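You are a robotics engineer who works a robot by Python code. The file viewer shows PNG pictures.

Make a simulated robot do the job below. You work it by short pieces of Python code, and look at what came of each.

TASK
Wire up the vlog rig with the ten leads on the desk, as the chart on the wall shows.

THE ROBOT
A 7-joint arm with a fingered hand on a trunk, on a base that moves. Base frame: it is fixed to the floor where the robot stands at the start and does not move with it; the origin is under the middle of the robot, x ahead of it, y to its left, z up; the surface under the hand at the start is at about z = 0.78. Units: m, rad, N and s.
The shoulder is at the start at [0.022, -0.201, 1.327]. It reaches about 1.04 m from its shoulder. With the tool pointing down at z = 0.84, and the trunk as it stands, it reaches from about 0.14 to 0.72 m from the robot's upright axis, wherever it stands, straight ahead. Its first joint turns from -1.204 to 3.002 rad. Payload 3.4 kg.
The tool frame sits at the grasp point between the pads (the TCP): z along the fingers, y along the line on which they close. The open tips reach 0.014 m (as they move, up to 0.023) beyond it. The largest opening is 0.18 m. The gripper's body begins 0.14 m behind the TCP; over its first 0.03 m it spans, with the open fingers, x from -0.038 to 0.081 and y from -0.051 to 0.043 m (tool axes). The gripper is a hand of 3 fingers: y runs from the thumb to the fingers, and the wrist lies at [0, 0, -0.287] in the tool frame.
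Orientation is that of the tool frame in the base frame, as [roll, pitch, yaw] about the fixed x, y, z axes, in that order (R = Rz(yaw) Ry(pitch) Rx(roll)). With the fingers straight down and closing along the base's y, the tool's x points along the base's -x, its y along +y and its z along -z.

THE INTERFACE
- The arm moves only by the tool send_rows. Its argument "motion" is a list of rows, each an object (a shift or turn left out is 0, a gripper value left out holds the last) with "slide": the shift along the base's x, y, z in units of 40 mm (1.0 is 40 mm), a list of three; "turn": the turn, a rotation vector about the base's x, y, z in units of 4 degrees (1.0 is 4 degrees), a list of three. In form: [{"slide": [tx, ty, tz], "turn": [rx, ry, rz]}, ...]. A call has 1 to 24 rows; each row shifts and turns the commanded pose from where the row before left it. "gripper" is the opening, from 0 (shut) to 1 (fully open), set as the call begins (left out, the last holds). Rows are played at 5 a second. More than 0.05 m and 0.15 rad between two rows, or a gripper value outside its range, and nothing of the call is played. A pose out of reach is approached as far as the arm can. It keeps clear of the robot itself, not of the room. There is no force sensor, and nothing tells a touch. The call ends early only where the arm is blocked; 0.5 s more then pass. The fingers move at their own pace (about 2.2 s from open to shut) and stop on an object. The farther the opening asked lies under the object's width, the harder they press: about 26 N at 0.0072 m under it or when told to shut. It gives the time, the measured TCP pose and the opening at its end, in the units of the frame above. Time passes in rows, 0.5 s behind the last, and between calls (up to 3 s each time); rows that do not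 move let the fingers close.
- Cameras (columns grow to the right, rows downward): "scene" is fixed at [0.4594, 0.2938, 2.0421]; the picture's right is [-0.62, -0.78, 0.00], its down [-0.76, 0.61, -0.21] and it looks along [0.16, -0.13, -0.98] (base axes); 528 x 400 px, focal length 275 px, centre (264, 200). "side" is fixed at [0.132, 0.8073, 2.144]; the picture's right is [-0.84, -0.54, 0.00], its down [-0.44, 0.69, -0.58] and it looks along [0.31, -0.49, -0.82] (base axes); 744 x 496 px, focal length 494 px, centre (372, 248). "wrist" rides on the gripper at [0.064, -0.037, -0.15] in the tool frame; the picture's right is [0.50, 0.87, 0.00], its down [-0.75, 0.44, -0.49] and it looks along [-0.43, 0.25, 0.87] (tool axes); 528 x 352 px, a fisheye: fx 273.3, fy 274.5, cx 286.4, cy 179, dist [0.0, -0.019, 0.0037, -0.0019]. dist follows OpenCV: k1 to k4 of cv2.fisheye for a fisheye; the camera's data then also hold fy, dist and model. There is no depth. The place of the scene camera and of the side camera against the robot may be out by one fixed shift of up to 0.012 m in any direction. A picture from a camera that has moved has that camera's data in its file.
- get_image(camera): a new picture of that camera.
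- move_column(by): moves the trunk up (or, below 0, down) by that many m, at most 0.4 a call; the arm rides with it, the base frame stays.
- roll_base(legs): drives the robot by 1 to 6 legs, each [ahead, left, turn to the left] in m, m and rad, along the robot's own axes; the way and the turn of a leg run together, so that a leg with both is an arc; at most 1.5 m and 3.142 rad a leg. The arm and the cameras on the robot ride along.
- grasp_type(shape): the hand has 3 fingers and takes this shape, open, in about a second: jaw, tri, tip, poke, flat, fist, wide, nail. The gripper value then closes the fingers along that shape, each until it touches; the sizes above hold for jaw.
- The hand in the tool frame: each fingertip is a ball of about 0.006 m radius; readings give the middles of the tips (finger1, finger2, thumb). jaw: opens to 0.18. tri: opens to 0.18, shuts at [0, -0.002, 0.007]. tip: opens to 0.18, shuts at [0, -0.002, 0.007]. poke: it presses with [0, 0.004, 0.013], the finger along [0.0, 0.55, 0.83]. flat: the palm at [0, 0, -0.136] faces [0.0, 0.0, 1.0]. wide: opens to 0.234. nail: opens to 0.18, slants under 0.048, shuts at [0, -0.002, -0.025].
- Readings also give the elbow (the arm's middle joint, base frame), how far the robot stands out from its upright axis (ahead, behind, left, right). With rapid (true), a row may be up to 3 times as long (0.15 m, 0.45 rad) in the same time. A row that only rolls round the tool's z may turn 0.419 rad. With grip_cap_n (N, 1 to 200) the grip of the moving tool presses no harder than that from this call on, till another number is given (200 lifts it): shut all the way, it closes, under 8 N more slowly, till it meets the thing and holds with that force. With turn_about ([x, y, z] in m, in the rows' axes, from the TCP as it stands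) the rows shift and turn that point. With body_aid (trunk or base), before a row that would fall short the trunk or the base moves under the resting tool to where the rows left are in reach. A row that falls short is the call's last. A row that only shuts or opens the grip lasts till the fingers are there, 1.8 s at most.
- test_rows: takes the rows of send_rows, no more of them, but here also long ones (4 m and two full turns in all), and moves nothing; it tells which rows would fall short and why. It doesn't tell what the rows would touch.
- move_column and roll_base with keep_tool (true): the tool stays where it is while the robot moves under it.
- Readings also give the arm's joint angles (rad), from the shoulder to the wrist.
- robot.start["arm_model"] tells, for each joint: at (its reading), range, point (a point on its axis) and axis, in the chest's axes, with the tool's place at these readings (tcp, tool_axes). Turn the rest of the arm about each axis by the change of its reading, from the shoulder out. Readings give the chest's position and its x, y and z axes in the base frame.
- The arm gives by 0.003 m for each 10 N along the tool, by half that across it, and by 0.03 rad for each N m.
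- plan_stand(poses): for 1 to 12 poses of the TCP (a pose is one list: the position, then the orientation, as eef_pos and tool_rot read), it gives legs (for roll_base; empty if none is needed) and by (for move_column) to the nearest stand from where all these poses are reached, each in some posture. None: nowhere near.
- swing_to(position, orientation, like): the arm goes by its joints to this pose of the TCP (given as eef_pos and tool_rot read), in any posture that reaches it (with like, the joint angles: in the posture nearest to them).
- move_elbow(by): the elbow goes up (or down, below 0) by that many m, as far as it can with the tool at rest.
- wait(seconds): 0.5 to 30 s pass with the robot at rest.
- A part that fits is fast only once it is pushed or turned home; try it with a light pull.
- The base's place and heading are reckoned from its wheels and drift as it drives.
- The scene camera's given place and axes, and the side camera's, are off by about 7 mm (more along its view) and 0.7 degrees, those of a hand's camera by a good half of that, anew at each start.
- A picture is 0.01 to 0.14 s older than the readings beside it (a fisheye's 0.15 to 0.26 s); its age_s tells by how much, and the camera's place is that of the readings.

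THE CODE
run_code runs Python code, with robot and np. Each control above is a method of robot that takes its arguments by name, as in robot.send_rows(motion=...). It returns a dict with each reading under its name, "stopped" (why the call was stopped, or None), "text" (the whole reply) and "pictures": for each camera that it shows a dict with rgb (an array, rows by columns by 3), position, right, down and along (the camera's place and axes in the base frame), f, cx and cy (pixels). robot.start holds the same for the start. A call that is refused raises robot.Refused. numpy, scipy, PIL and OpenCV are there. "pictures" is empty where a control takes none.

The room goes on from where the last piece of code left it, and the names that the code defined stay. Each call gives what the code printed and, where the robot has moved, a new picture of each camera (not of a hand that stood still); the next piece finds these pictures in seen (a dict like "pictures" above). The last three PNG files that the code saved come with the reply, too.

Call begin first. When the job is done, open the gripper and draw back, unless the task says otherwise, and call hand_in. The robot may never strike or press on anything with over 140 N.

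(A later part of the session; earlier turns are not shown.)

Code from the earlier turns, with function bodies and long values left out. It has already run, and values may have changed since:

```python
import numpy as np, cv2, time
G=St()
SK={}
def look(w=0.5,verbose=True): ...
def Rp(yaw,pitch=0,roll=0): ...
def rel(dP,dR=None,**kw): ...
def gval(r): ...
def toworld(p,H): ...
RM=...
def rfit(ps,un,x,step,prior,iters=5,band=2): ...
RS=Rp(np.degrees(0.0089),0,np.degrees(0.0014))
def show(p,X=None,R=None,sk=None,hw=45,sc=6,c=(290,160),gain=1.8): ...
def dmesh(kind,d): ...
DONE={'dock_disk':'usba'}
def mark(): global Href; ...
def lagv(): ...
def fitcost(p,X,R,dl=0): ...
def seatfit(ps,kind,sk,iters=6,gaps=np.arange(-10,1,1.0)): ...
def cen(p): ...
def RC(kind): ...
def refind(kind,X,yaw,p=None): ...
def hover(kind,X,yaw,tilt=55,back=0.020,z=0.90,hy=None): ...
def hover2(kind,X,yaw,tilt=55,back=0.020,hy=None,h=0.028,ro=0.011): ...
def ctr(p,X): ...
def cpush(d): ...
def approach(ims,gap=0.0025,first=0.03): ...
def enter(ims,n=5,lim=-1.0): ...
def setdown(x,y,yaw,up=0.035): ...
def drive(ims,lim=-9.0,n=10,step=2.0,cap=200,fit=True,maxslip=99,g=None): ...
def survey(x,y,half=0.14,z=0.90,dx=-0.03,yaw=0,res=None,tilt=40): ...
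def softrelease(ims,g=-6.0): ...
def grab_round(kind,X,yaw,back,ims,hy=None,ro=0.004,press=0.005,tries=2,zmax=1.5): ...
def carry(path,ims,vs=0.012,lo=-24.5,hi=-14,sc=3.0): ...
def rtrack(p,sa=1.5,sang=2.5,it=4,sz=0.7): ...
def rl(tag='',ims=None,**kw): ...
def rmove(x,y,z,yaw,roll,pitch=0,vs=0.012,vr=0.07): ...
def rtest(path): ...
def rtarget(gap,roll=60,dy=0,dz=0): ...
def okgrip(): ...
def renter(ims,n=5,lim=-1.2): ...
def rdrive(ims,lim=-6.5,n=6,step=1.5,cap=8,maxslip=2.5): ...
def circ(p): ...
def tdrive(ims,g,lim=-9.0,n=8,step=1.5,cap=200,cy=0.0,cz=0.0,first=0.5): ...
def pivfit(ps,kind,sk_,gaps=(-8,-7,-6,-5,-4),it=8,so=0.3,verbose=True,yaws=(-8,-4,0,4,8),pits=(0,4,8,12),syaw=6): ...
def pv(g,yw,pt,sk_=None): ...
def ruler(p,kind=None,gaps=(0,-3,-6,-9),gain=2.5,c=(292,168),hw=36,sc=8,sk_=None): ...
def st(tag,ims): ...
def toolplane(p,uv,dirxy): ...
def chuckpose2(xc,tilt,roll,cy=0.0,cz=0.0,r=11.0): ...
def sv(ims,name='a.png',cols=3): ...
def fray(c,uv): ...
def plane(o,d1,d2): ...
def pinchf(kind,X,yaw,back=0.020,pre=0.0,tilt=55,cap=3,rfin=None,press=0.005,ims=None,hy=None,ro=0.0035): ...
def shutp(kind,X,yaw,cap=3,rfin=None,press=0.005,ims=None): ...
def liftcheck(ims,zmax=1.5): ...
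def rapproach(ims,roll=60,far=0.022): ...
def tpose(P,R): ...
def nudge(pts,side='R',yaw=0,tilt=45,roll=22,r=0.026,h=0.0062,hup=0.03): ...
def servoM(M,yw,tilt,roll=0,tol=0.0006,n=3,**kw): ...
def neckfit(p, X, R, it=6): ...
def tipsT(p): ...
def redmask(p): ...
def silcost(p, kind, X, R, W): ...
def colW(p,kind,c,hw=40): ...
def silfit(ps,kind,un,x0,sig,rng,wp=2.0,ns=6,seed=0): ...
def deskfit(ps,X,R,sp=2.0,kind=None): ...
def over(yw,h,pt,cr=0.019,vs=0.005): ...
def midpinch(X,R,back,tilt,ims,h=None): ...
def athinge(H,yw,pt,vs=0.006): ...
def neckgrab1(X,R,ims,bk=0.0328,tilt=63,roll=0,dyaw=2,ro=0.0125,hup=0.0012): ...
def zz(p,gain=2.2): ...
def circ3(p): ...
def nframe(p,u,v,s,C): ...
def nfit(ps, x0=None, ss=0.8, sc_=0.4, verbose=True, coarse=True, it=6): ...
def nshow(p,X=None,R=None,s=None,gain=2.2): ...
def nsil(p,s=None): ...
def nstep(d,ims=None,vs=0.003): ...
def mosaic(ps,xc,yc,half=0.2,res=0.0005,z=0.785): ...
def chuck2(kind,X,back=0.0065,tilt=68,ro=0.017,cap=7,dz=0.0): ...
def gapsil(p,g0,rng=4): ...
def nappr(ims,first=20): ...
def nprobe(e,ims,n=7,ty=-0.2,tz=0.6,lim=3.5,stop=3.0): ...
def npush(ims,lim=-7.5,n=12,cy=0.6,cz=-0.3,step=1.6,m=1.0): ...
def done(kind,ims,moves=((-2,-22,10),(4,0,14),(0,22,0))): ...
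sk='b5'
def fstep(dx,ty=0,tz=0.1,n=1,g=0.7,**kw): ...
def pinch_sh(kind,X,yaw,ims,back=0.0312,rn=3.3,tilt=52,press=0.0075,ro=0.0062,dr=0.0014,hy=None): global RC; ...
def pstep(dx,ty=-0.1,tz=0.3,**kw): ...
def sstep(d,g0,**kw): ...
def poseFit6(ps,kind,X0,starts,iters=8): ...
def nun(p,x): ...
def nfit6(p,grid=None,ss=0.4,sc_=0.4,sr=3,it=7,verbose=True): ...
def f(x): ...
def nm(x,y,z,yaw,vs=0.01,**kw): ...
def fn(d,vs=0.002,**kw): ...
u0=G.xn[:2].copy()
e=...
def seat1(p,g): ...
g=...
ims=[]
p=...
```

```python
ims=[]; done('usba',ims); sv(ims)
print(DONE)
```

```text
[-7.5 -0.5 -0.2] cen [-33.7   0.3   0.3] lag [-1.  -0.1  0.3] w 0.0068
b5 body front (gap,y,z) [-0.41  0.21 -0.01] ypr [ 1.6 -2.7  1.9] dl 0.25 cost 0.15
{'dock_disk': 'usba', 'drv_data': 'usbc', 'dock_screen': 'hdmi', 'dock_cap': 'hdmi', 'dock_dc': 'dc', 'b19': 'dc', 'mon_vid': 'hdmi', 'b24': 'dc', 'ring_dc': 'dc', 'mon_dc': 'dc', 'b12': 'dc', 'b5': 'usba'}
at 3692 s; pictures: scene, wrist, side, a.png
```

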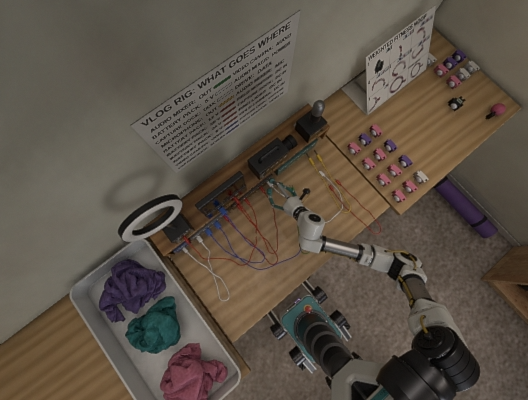

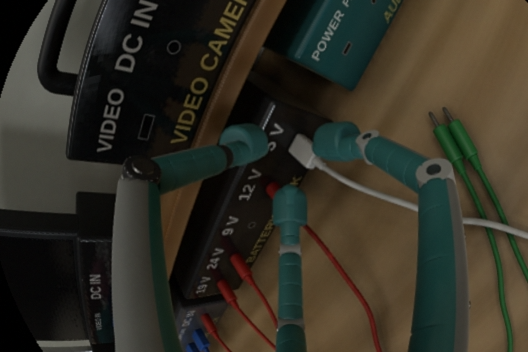

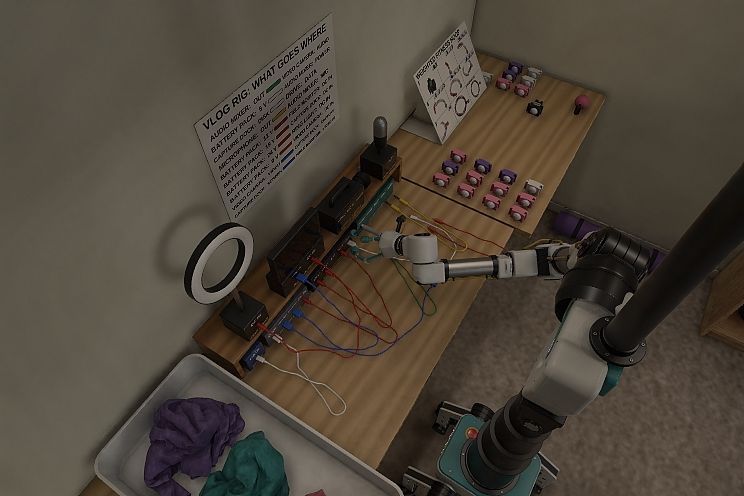

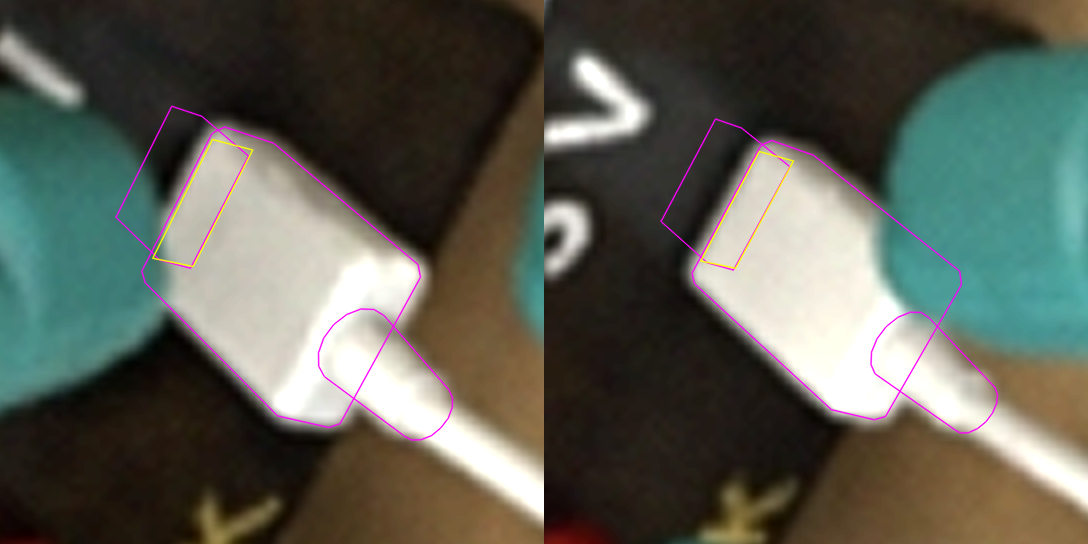

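```python
rel([-0.03,0,0.03],vs=0.015); look(0.5,False)
o1=survey(0.60,-0.13,half=0.14,z=0.92,dx=-0.04)
p1=G.p
o2=survey(0.42,-0.13,half=0.16,z=0.93,dx=-0.04,tilt=30)
sv([o1,o2],cols=2); print(G.r['elbow'],G.r['joint angles'])
```

```text
nlm 19 elbow [0.0403, -0.2579, 1.1707]
nlm 8 elbow [-0.0808, -0.2693, 1.2536]
[-0.0808, -0.2693, 1.2536] [-1.169, 1.204, 0.578, 2.529, 0.56, -0.981, -2.248]
at 3701 s; pictures: scene, wrist, side, a.png
```

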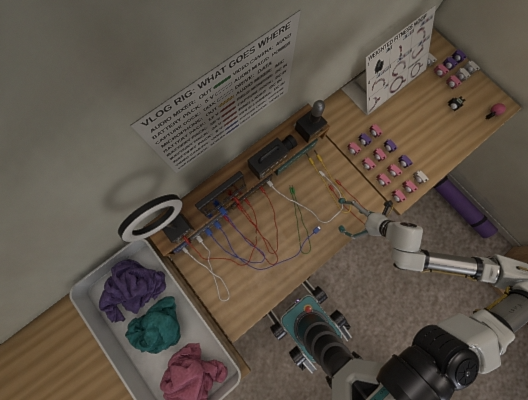

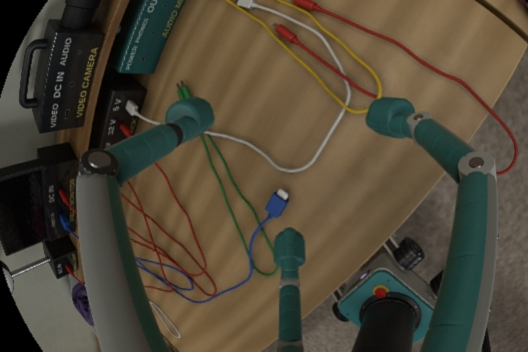

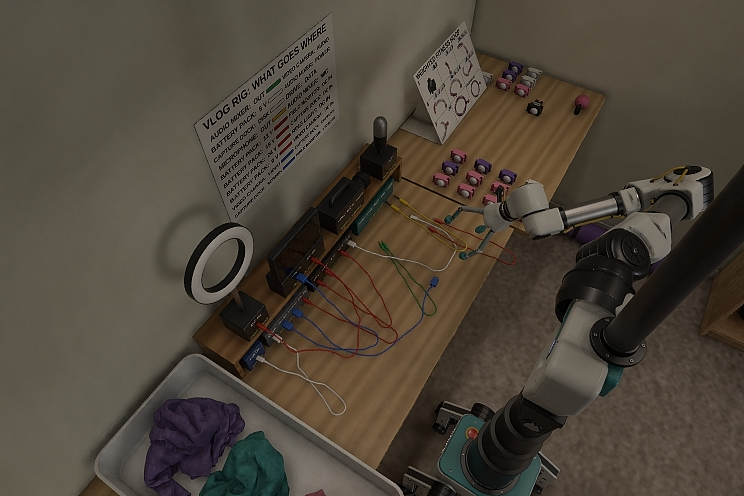

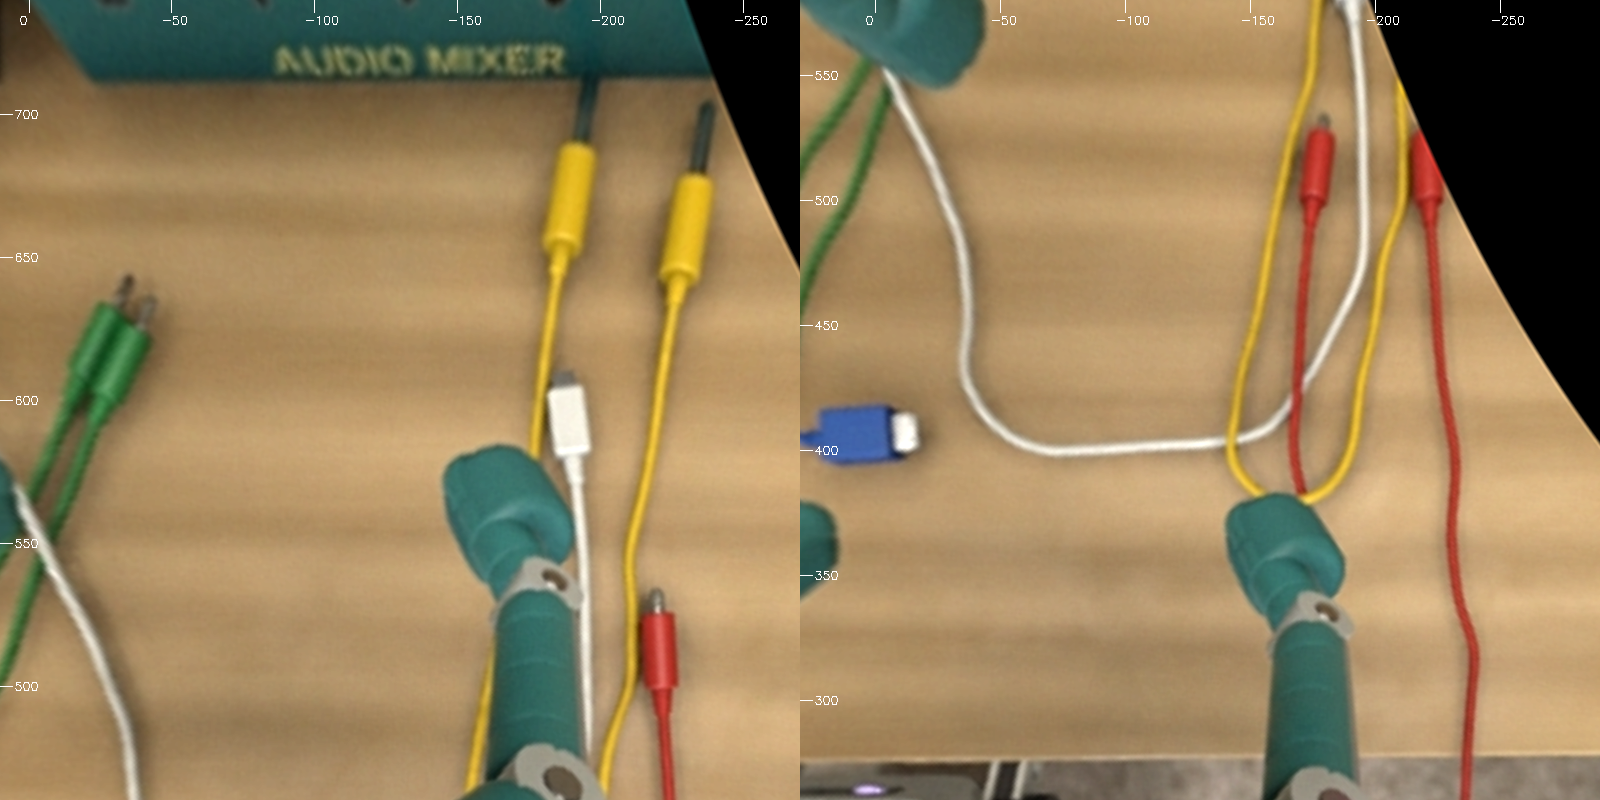

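```python
sk='mix_mic'; ims=[]
X,yaw=hover('jack',np.array([0.688,-0.191,0.787]),-8,back=0.025)
p=G.p; ims.append(show(p,X,Rp(yaw),hw=70,sc=4)); print(G.r['elbow'],G.r['joint angles'])
XY1,yY1=X,yaw
XY2,yY2=refind('jack',np.array([0.678,-0.233,0.787]),-8)
ims.append(show(p,XY2,Rp(yY2),c=ctr(p,XY2),hw=70,sc=4))
sv(ims)
```

```text
found [ 684.3 -192.   787.4] -9.4 cost 0.14 nlm 25
[0.0692, -0.1726, 1.053] [0.082, 0.805, -0.401, 1.534, 0.079, -0.517, -2.269]
found [ 678.5 -221.9  787.3] 4.1 cost 0.10 nlm 25
at 3707 s; pictures: scene, wrist, side, a.png
```

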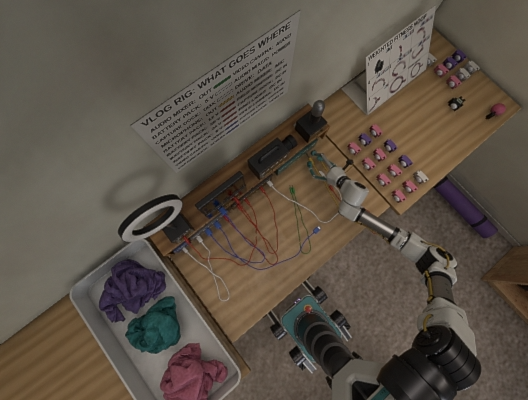

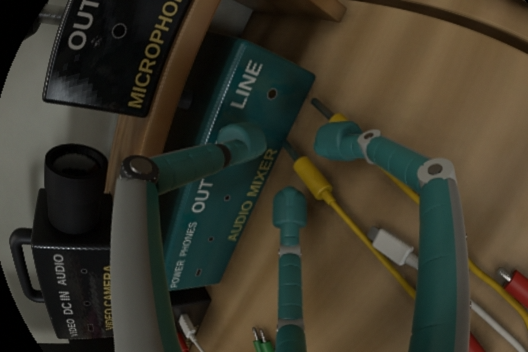

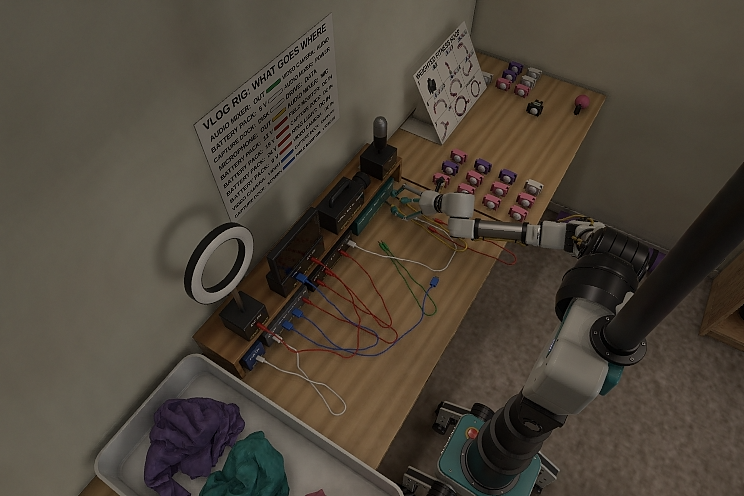

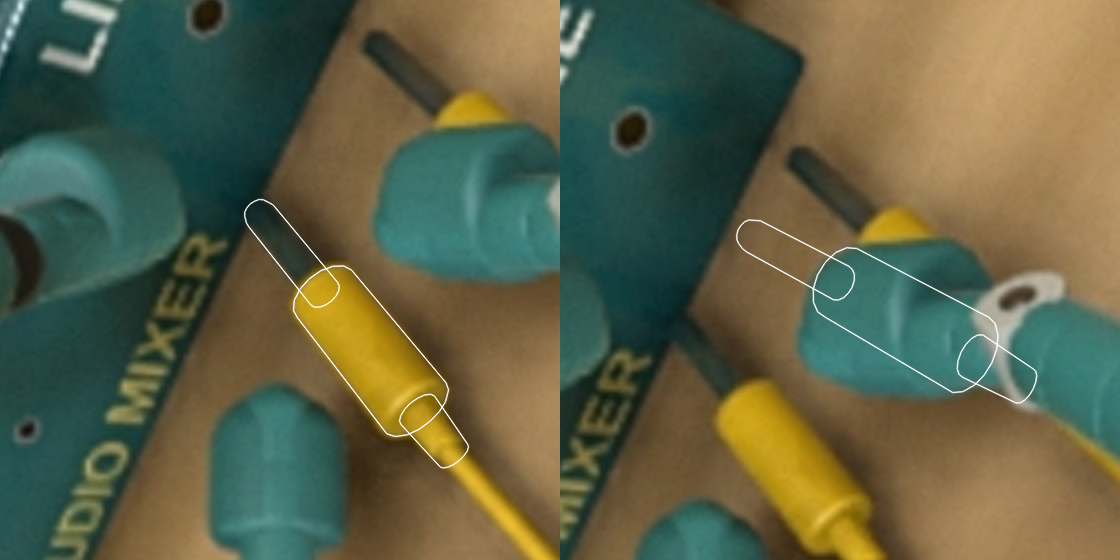

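```python
ims=[]
try:
    p,X,R=grab_round('jack',XY1,yY1,0.024,ims)
finally: sv(ims)
```

```text
down [[-25.1, -14.3, 1.5], [-23.8, 15.8, 1.5], [-10.7, 0.9, 22.4]]
shut 0.0144 [[-23.3, -10.2, -0.6], [-22.9, 12.1, -0.4], [-15.6, 0.4, 11.2]] [-0.46  0.6   0.  ] 0.5 lag [-1.2  0.6 -0.6]
w 0.014
firm w 0.0142
lifted tip [ -2.69 -12.28 -27.07] ypr [-10.7  -2.8  -0.1] mid [-24.7   0.7  -0.2] dl -0.01 cost 0.31 nlm 17 t 3717
[[-24.4, -10.6, 0.9], [-25.0, 12.1, 1.1], [-17.5, 0.1, 13.4]] col 1.0 w 0.0141
at 3717 s; pictures: scene, wrist, side, a.png
```

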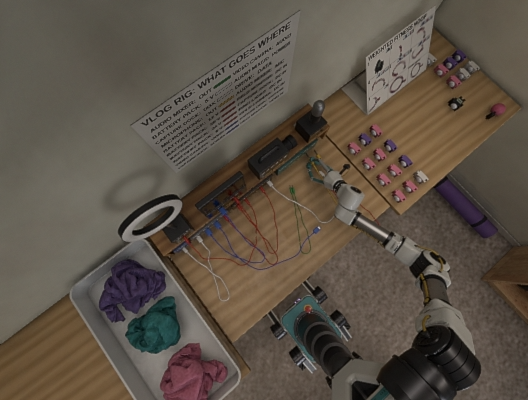

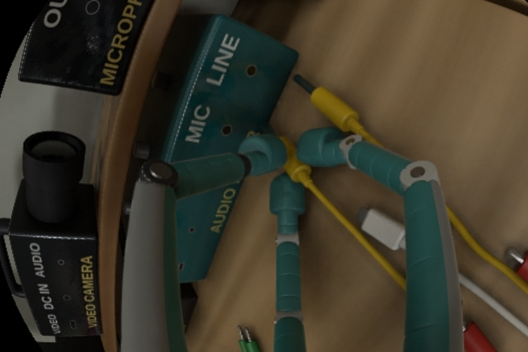

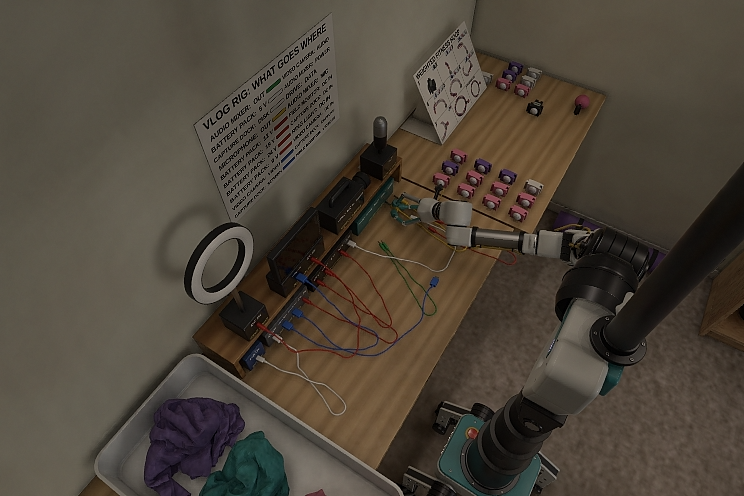

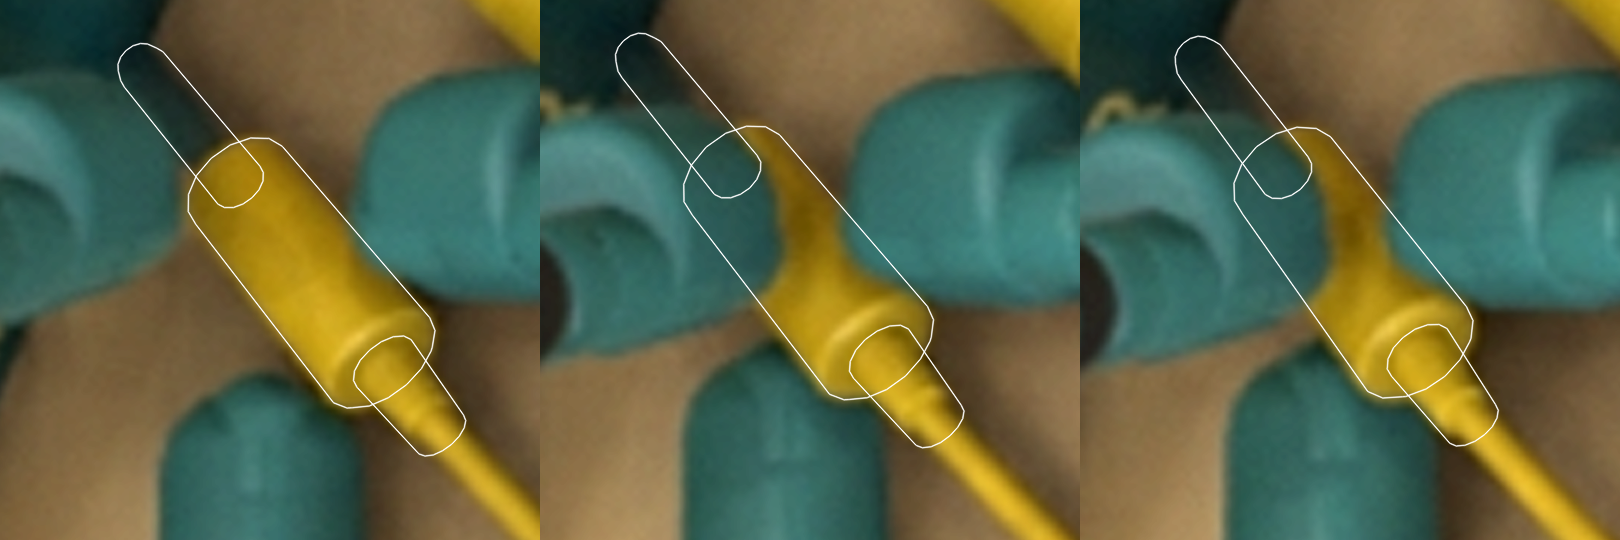

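```python
ims=[]
r=carry([(0.672,-0.185,0.797,-5),(0.660,-0.15,0.797,3),(0.650,-0.125,0.797,8)],ims,lo=-29,hi=-18)
if r is not None:
    p=setdown(0.650,-0.125,8); XY1,yY1=refind('jack',np.array([0.650,-0.125,0.787]),8); ims.append(show(p,XY1,Rp(yY1),hw=70,sc=4))
sv(ims,cols=2)
```

```text
at [ 671. -185.  798.] [-4.6 -0.7  0. ] mid [-24.2   0.9  -0.7] c 0.33 n 18
        [[10.6, 5.2, 7.2], [-12.1, 5.2, 6.9], [0.0, -9.0, 5.8]] 0.0141
at [ 661. -148.  798.] [ 2.6 -0.1  0. ] mid [-24.3   0.8  -0.5] c 0.26 n 20
        [[10.6, 5.2, 7.2], [-12.1, 5.2, 6.9], [0.0, -9.0, 5.8]] 0.0141
at [ 650. -127.  798.] [7.6 0.9 0. ] mid [-24.3   0.9  -0.7] c 0.27 n 20
        [[10.6, 5.2, 7.2], [-12.1, 5.2, 6.9], [-0.0, -9.0, 5.8]] 0.0141
found [ 649.3 -127.6  787.5] 6.6 cost 0.18 nlm 18
at 3728 s; pictures: scene, wrist, side, a.png
```

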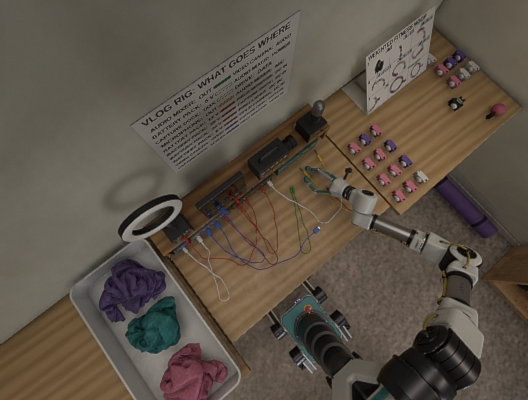

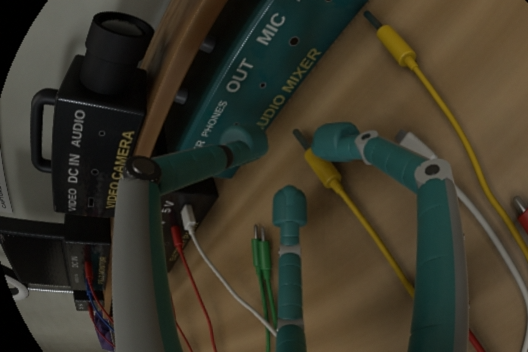

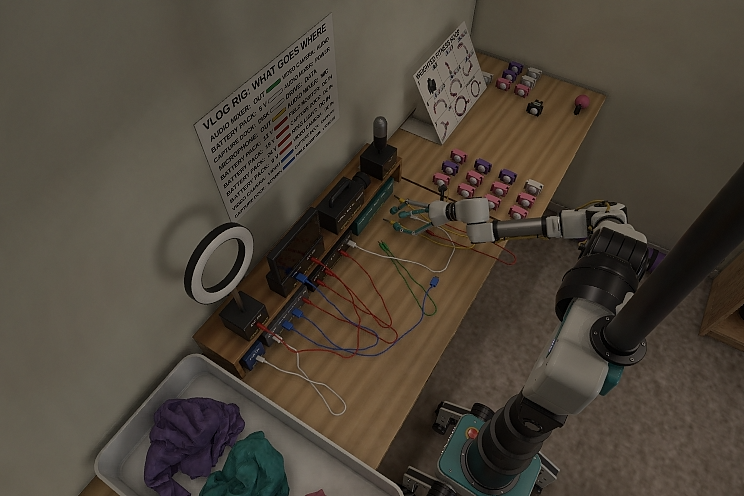

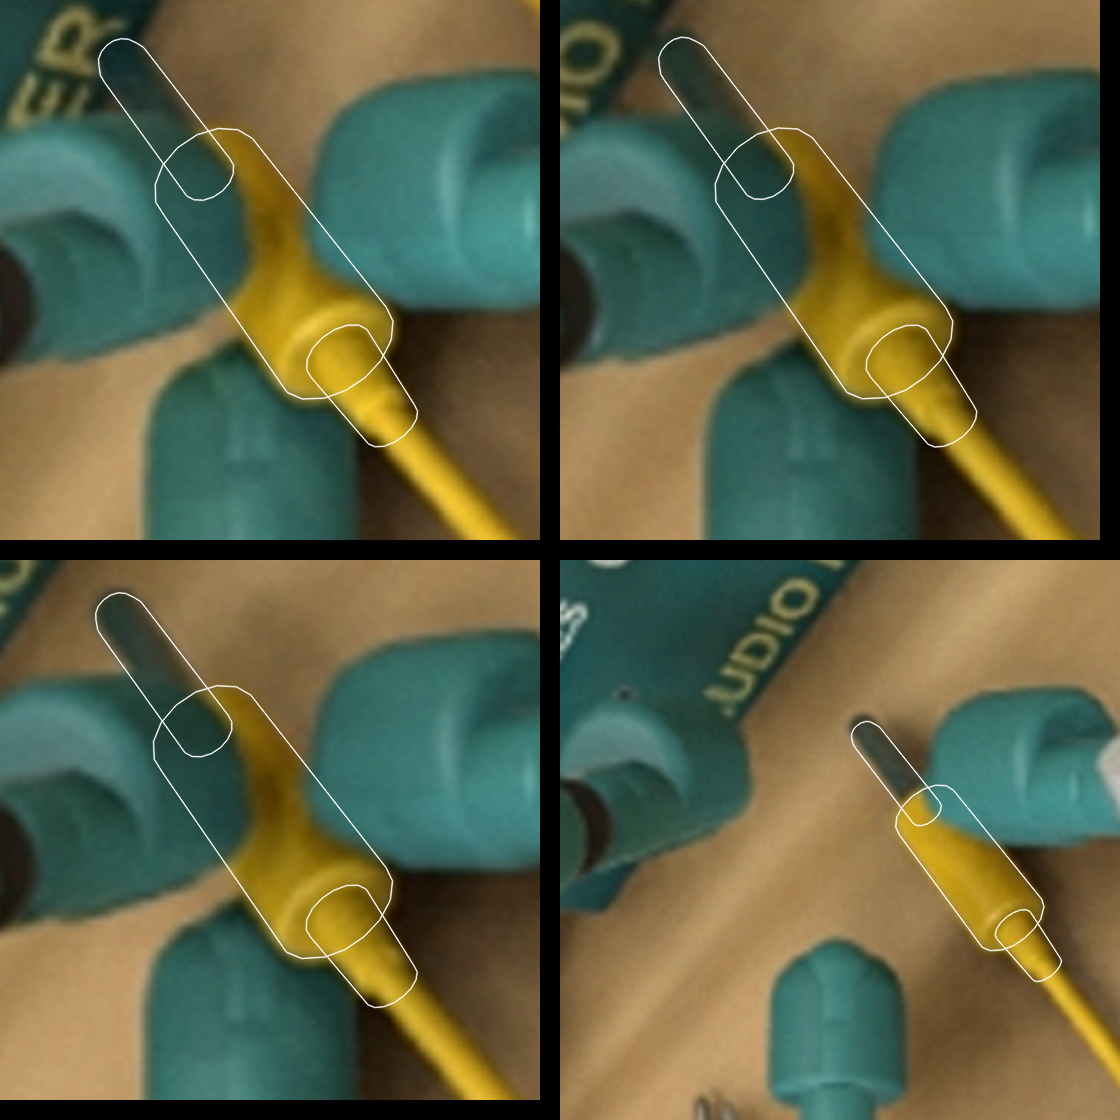

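```python
ims=[]; sk='mix_mic'
try:
    XY1,yY1=hover2('jack',XY1,yY1,back=0.024)
    p,X,R=grab_round('jack',XY1,yY1,0.0245,ims)
    ims=ims[-1:]
    r=carry([(0.650,-0.14,0.808,4),(0.655,-0.17,0.8156,1),(0.662,-0.1835,0.8156,0.5)],ims,lo=-29,hi=-18)
    if r is not None: p,X,R=approach(ims,first=0)
finally: sv(ims)
```

```text
found [ 649.4 -127.8  787.5] 6.0 cost 0.15 nlm 19
down [[-23.9, -14.7, 1.5], [-23.7, 14.8, 1.2], [-10.7, 1.3, 21.7]]
shut 0.0148 [[-23.5, -10.9, -1.3], [-22.9, 11.1, -0.8], [-16.1, 0.6, 12.1]] [ 0.52 -0.06 -0.  ] 0.1 lag [-0.4  0.1 -0.2]
w 0.0147
firm w 0.0148
lifted tip [-36.35  57.32 -21.75] ypr [ 4.3 -1.1 -0.1] mid [-23.9   0.6  -1.3] dl -0.06 cost 0.24 nlm 20 t 3746
[[-23.2, -11.4, -0.7], [-24.6, 12.6, -0.9], [-15.5, 1.0, 11.5]] col 1.0 w 0.0147
at [ 649. -140.  808.] [ 3.7 -0.7  0. ] mid [-23.3   0.9  -1.9] c 0.27 n 20
        [[12.4, 4.8, 6.8], [-11.7, 5.3, 6.1], [0.2, -9.9, 6.3]] 0.0147
at [ 655. -170.  816.] [0.8 0.2 0. ] mid [-23.8   0.7  -1.5] c 0.33 n 19
        [[12.4, 4.8, 6.8], [-11.7, 5.3, 6.1], [0.2, -9.9, 6.3]] 0.0147
at [ 661. -185.  815.] [ 0.8 -0.2  0. ] mid [-23.9   0.6  -1.4] c 0.32 n 18
        [[12.4, 4.8, 6.8], [-11.7, 5.3, 6.1], [0.2, -9.9, 6.3]] 0.0147
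8 tip [-8.24  1.39 -1.4 ] ypr [-0.  -1.3 -0.1] mid [-24.4   0.4  -0.5] oc [-10.3   0.5   0.3   2.8] lag [17.2  2.9  1.3] c 0.28 n 18 t 3752
3 tip [-2.35  1.   -1.32] ypr [ 0.5 -0.4 -0.1] mid [-24.5   0.3  -0.4] oc [-4.2  0.2  0.1  2.5] lag [17.7  3.3  0.5] c 0.32 n 20 t 3754
al tip [-2.27  0.86 -0.41] ypr [ 0.8 -0.8 -0.1] mid [-24.4   0.3  -0.4] oc [-3.2  0.5  0.3  1.2] lag [18.   3.6  0.8] c 0.37 n 19 t 3755
al tip [-1.9  -1.49  0.57] ypr [ 0.4 -0.2 -0.1] mid [-24.4   0.3  -0.5] oc [-0.5 -0.9 -0.5 -1.9] lag [18.3  2.3  0.8] c 0.38 n 20 t 3757
al tip [-1.67  1.2  -0.08] ypr [ 0.6 -0.7 -0.1] mid [-24.6   0.2  -0.2] oc [-2.4  0.9  0.5  1. ] lag [18.3  3.6  1.4] c 0.37 n 19 t 3758
al tip [-1.54  0.37  0.97] ypr [ 0.4 -0.2 -0.1] mid [-24.5   0.3  -0.5] oc [-0.8  0.7  0.4 -1. ] lag [18.6  3.9  1.6] c 0.37 n 19 t 3760
at 3760 s; pictures: scene, wrist, side, a.png
```

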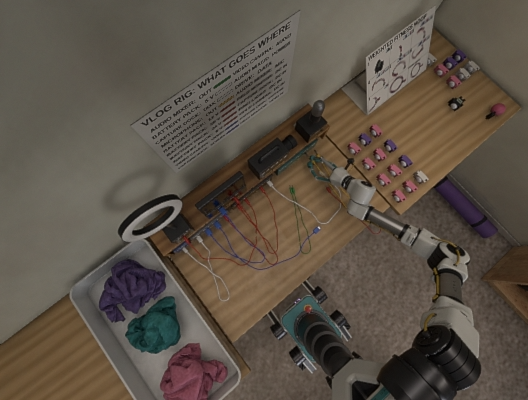

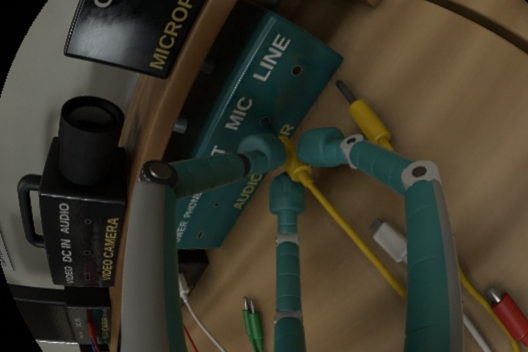

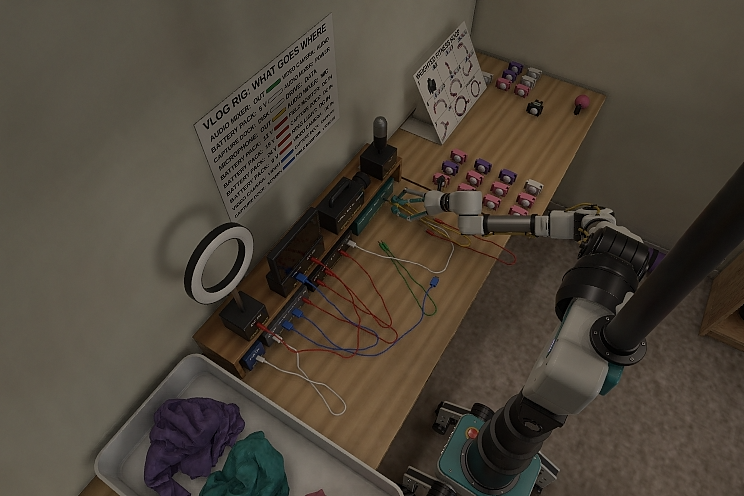

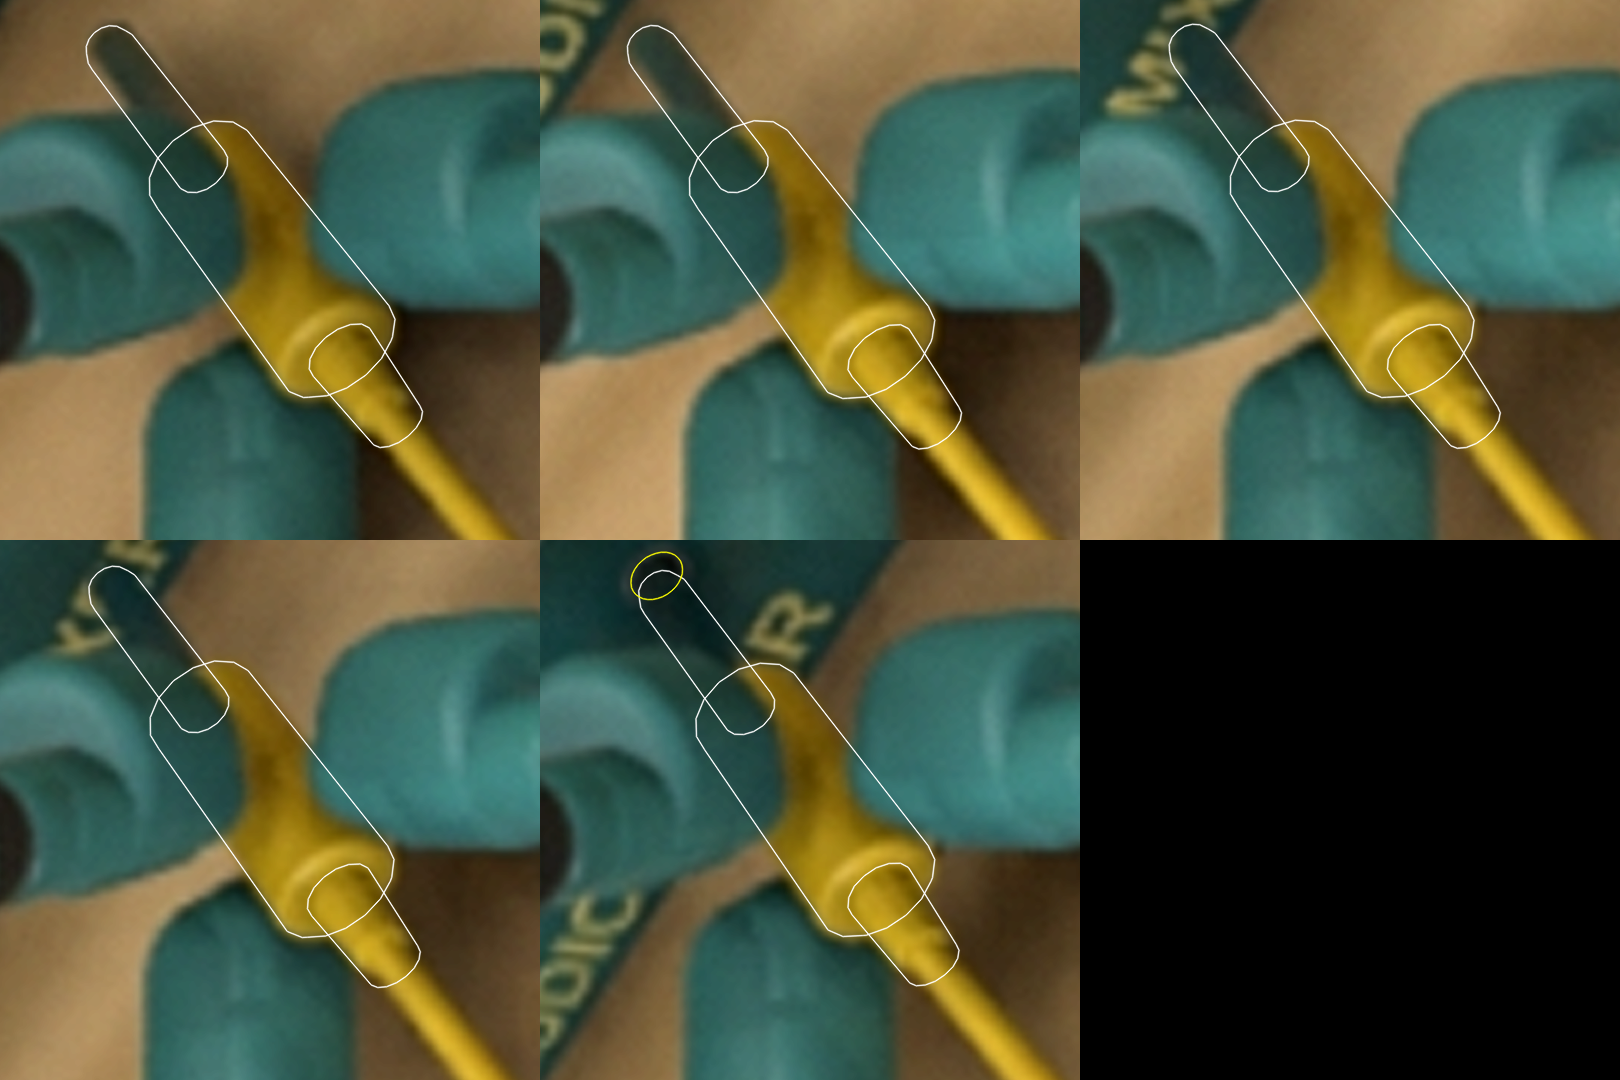

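```python
p=G.p; X,R=toworld(p,G.H)
ims=[show(p,None,None,None,c=(268,128),hw=20,sc=13,gain=6),show(p,X,R,sk,c=(268,128),hw=20,sc=13,gain=6)]
try:
    p,X,R=enter([],n=5)
    ims+=[show(p,None,None,None,c=(268,128),hw=20,sc=13,gain=6),show(p,X,R,sk,c=(268,128),hw=20,sc=13,gain=6),show(p,X,R,sk)]
finally: sv(ims)
```

```text
in tip [-1.17 -0.88  0.56] ypr [-0.4  0.2 -0.1] mid [-24.6   0.3  -0.4] oc [-0.1 -0.4 -0.2 -1.4] lag [-1.  -0.2 -0. ] c 0.36 n 19 t 3761
      rear [-54.   -0.4   0.4] [-52.8  -0.   -0.5]
in tip [ 1.1  -0.55  0.28] ypr [-0.6  0.8 -0.1] mid [-24.6   0.3  -0.4] oc [ 1.7 -0.3 -0.2 -0.8] lag [ 0.1 -0.  -0.6] c 0.36 n 20 t 3762
      rear [-51.7  -0.   -0.4] [-51.    0.2  -0.9]
in tip [ 2.04 -0.5   0.71] ypr [-0.8  0.9 -0.1] mid [-24.6   0.3  -0.4] oc [ 3.  -0.1 -0.  -1.3] lag [-0.2  0.2 -0.5] c 0.34 n 20 t 3763
      rear [-50.8   0.3  -0.1] [-49.6   0.6  -0.8]
in tip [ 3.21 -1.14  0.54] ypr [-0.3  0.3 -0.1] mid [-24.7   0.3  -0.3] oc [ 4.4 -0.6 -0.4 -1.6] lag [-0.3 -0.7 -0.1] c 0.33 n 21 t 3764
      rear [-49.7  -0.8   0.3] [-48.3  -0.3  -0.7]
in tip [ 4.   -0.8  -0.98] ypr [-0.1 -0.5 -0.1] mid [-24.5   0.3  -0.3] oc [ 3.5 -1.  -0.6  0.7] lag [-0.6 -0.9 -0.6] c 0.31 n 21 t 3765
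      rear [-48.7  -0.6  -0.3] [-49.2  -0.9  -0.1]
at 3765 s; pictures: scene, wrist, side, a.png
```

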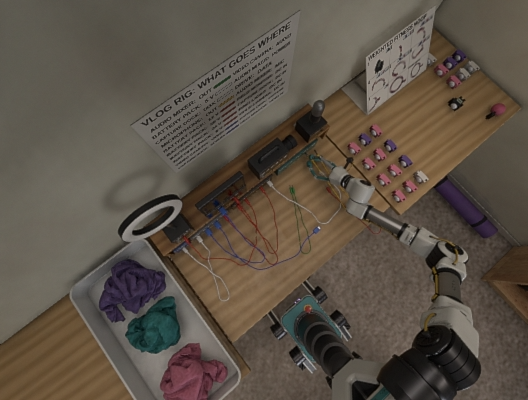

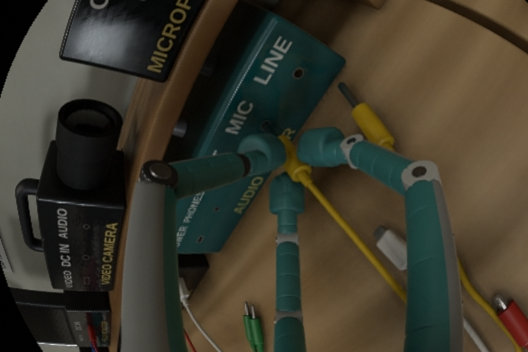

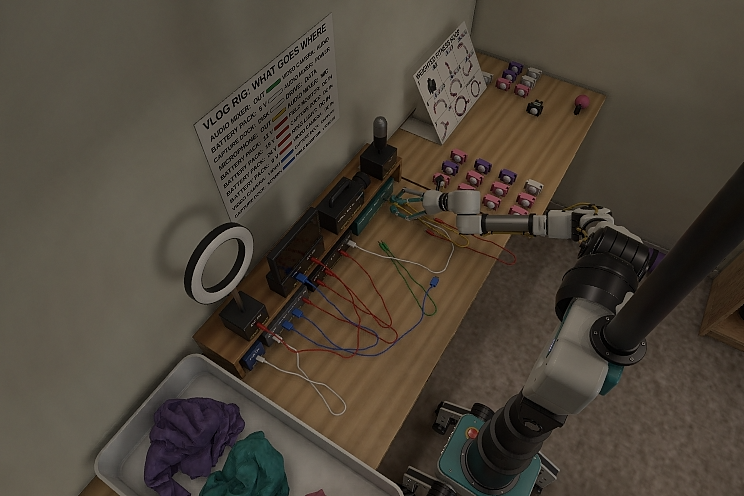

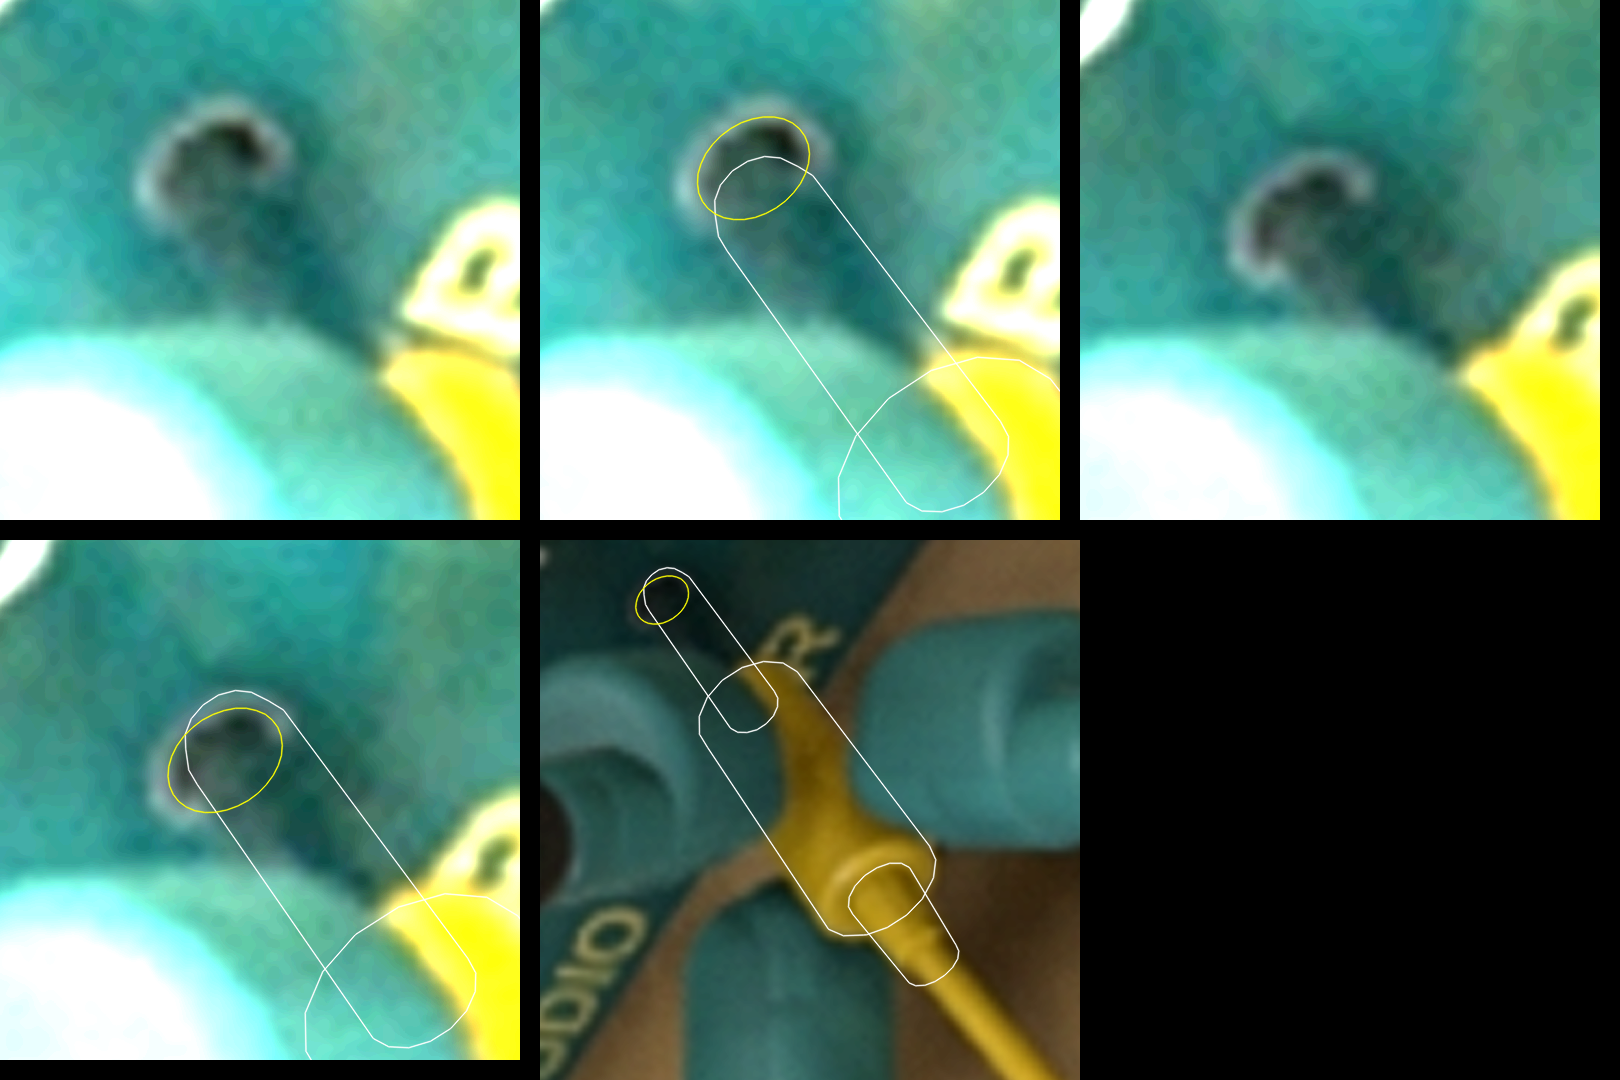

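```python
ims=[]
try:
    p,X,R=drive(ims,lim=-7,n=14,step=2.0,cap=8,maxslip=3)
    ims.append(show(p,None,None,None,c=(275,140),hw=30,sc=9,gain=4))
finally: sv(ims)
```

```text
dr rear [-46.4  -0.1  -0.1] lag [ 0.8 -0.9 -0.6] thumb -41.0 gap -21.6 slip -0.3 oc [ 7.   0.3 -0.6] ypr [ 0.1  0.7 -0.1] c 0.38 fz [ 0.9 -0. ] w 0.0141
dr rear [-45.3   0.8  -0.6] lag [-0.2  0.2 -1.2] thumb -40.7 gap -20.8 slip -0.1 oc [6.6 0.1 1.1] ypr [-0.5  0.3 -0.1] c 0.31 fz [-0.  -0.4] w 0.0132
dr rear [-43.8  -0.   -0.4] lag [-0.6  0.2 -1.5] thumb -39.2 gap -20.4 slip 1.0 oc [ 8.6  0.2 -1.1] ypr [-0.2  1.3 -0.1] c 0.38 fz [ 0.1 -0.4] w 0.0142
dr rear [-42.5  -0.8  -0.1] lag [-1.3 -0.3 -1.5] thumb -38.1 gap -19.2 slip 1.2 oc [ 9.8  0.6 -1. ] ypr [ 1.1  1.2 -0.1] c 0.36 fz [ 0.4 -0.5] w 0.0147
dr rear [-40.1  -0.2   0.7] lag [-1.  -0.1 -0.8] thumb -33.9 gap -17.1 slip 1.5 oc [11.4  0.4 -0.5] ypr [ 0.7  0.2 -0.1] c 0.32 fz [-0.7  0. ] w 0.0134
dr rear [-38.3  -0.3   0.6] lag [-1.1 -0.1 -0.3] thumb -34.5 gap -15.3 slip 1.5 oc [13.2  0.2 -0.5] ypr [ 0.5  0.2 -0.1] c 0.31 fz [0.9 1.1] w 0.0148
dr rear [-36.8  -0.6   0.5] lag [-1.7 -0.4  0. ] thumb -32.0 gap -15.2 slip 2.8 oc [13.7  0.1 -0.9] ypr [ 0.8  0.5 -0.1] c 0.36 fz [0.8 0.6] w 0.0138
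dr rear [-35.2  -0.7   0.9] lag [-2.  -0.7  0.8] thumb -30.3 gap -14.8 slip 4.1 oc [14.6  0.5 -1.5] ypr [ 1.3  0.5 -0.1] c 0.28 fz [-0.7  1. ] w 0.0143
at 3777 s; pictures: scene, wrist, side, a.png
```

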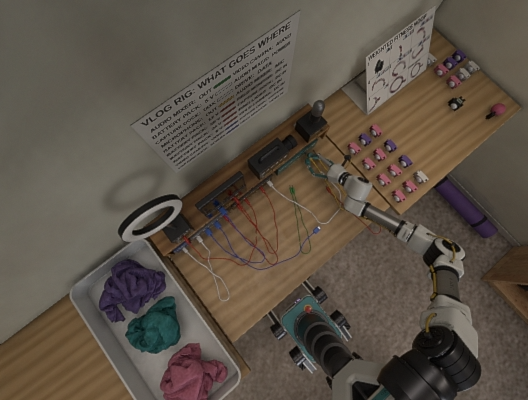

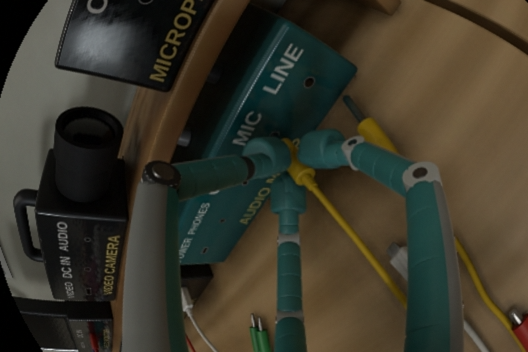

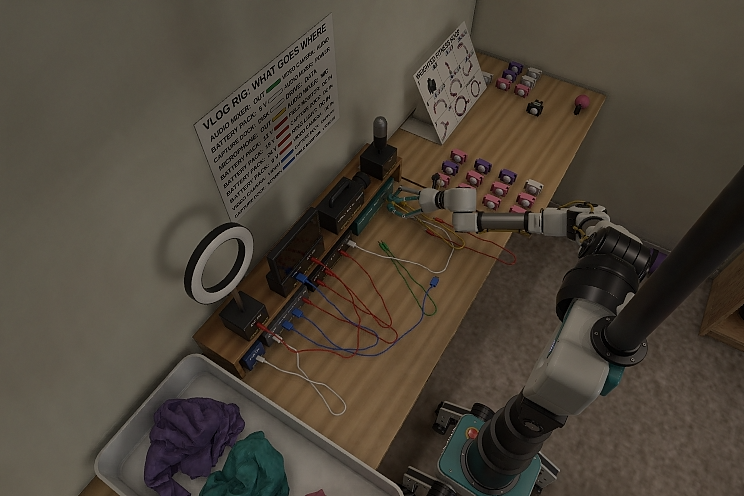

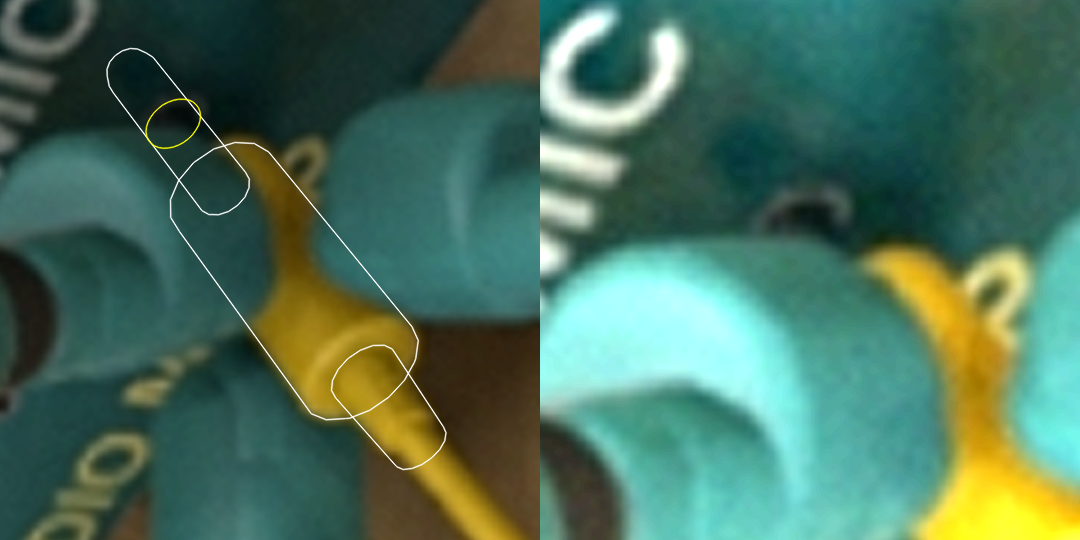

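```python
ims=[]
try:
    p,X,R=softrelease(ims,g=-14.0)
    rel(RS@np.array([-8,0,6])*1e-3,vs=0.006,gripper=gval(RC('jack')+0.006)); p=look(0.5,False)
    x,(m_,X,R)=seatfit([p],'jack',sk,8,gaps=np.arange(-17,-10,1.0)); ims.append(show(p,X,R,sk)); X0=X.copy()
    print('neck',np.round((X-R[:,0]*0.0386-SK[sk])@RS*1e3,1))
finally: sv(ims)
```

```text
w 0.0214
mix_mic body front (gap,y,z) [-14.12  -0.24   0.07] ypr [ 1.3 -1.1  0. ] dl -0.02 cost 0.25
col 1.0
mix_mic body front (gap,y,z) [-13.76  -0.22  -0.01] ypr [ 1.  -0.6  0. ] dl 0.07 cost 0.22
neck [-52.3  -0.9   0.4]
at 3782 s; pictures: scene, wrist, side, a.png
```

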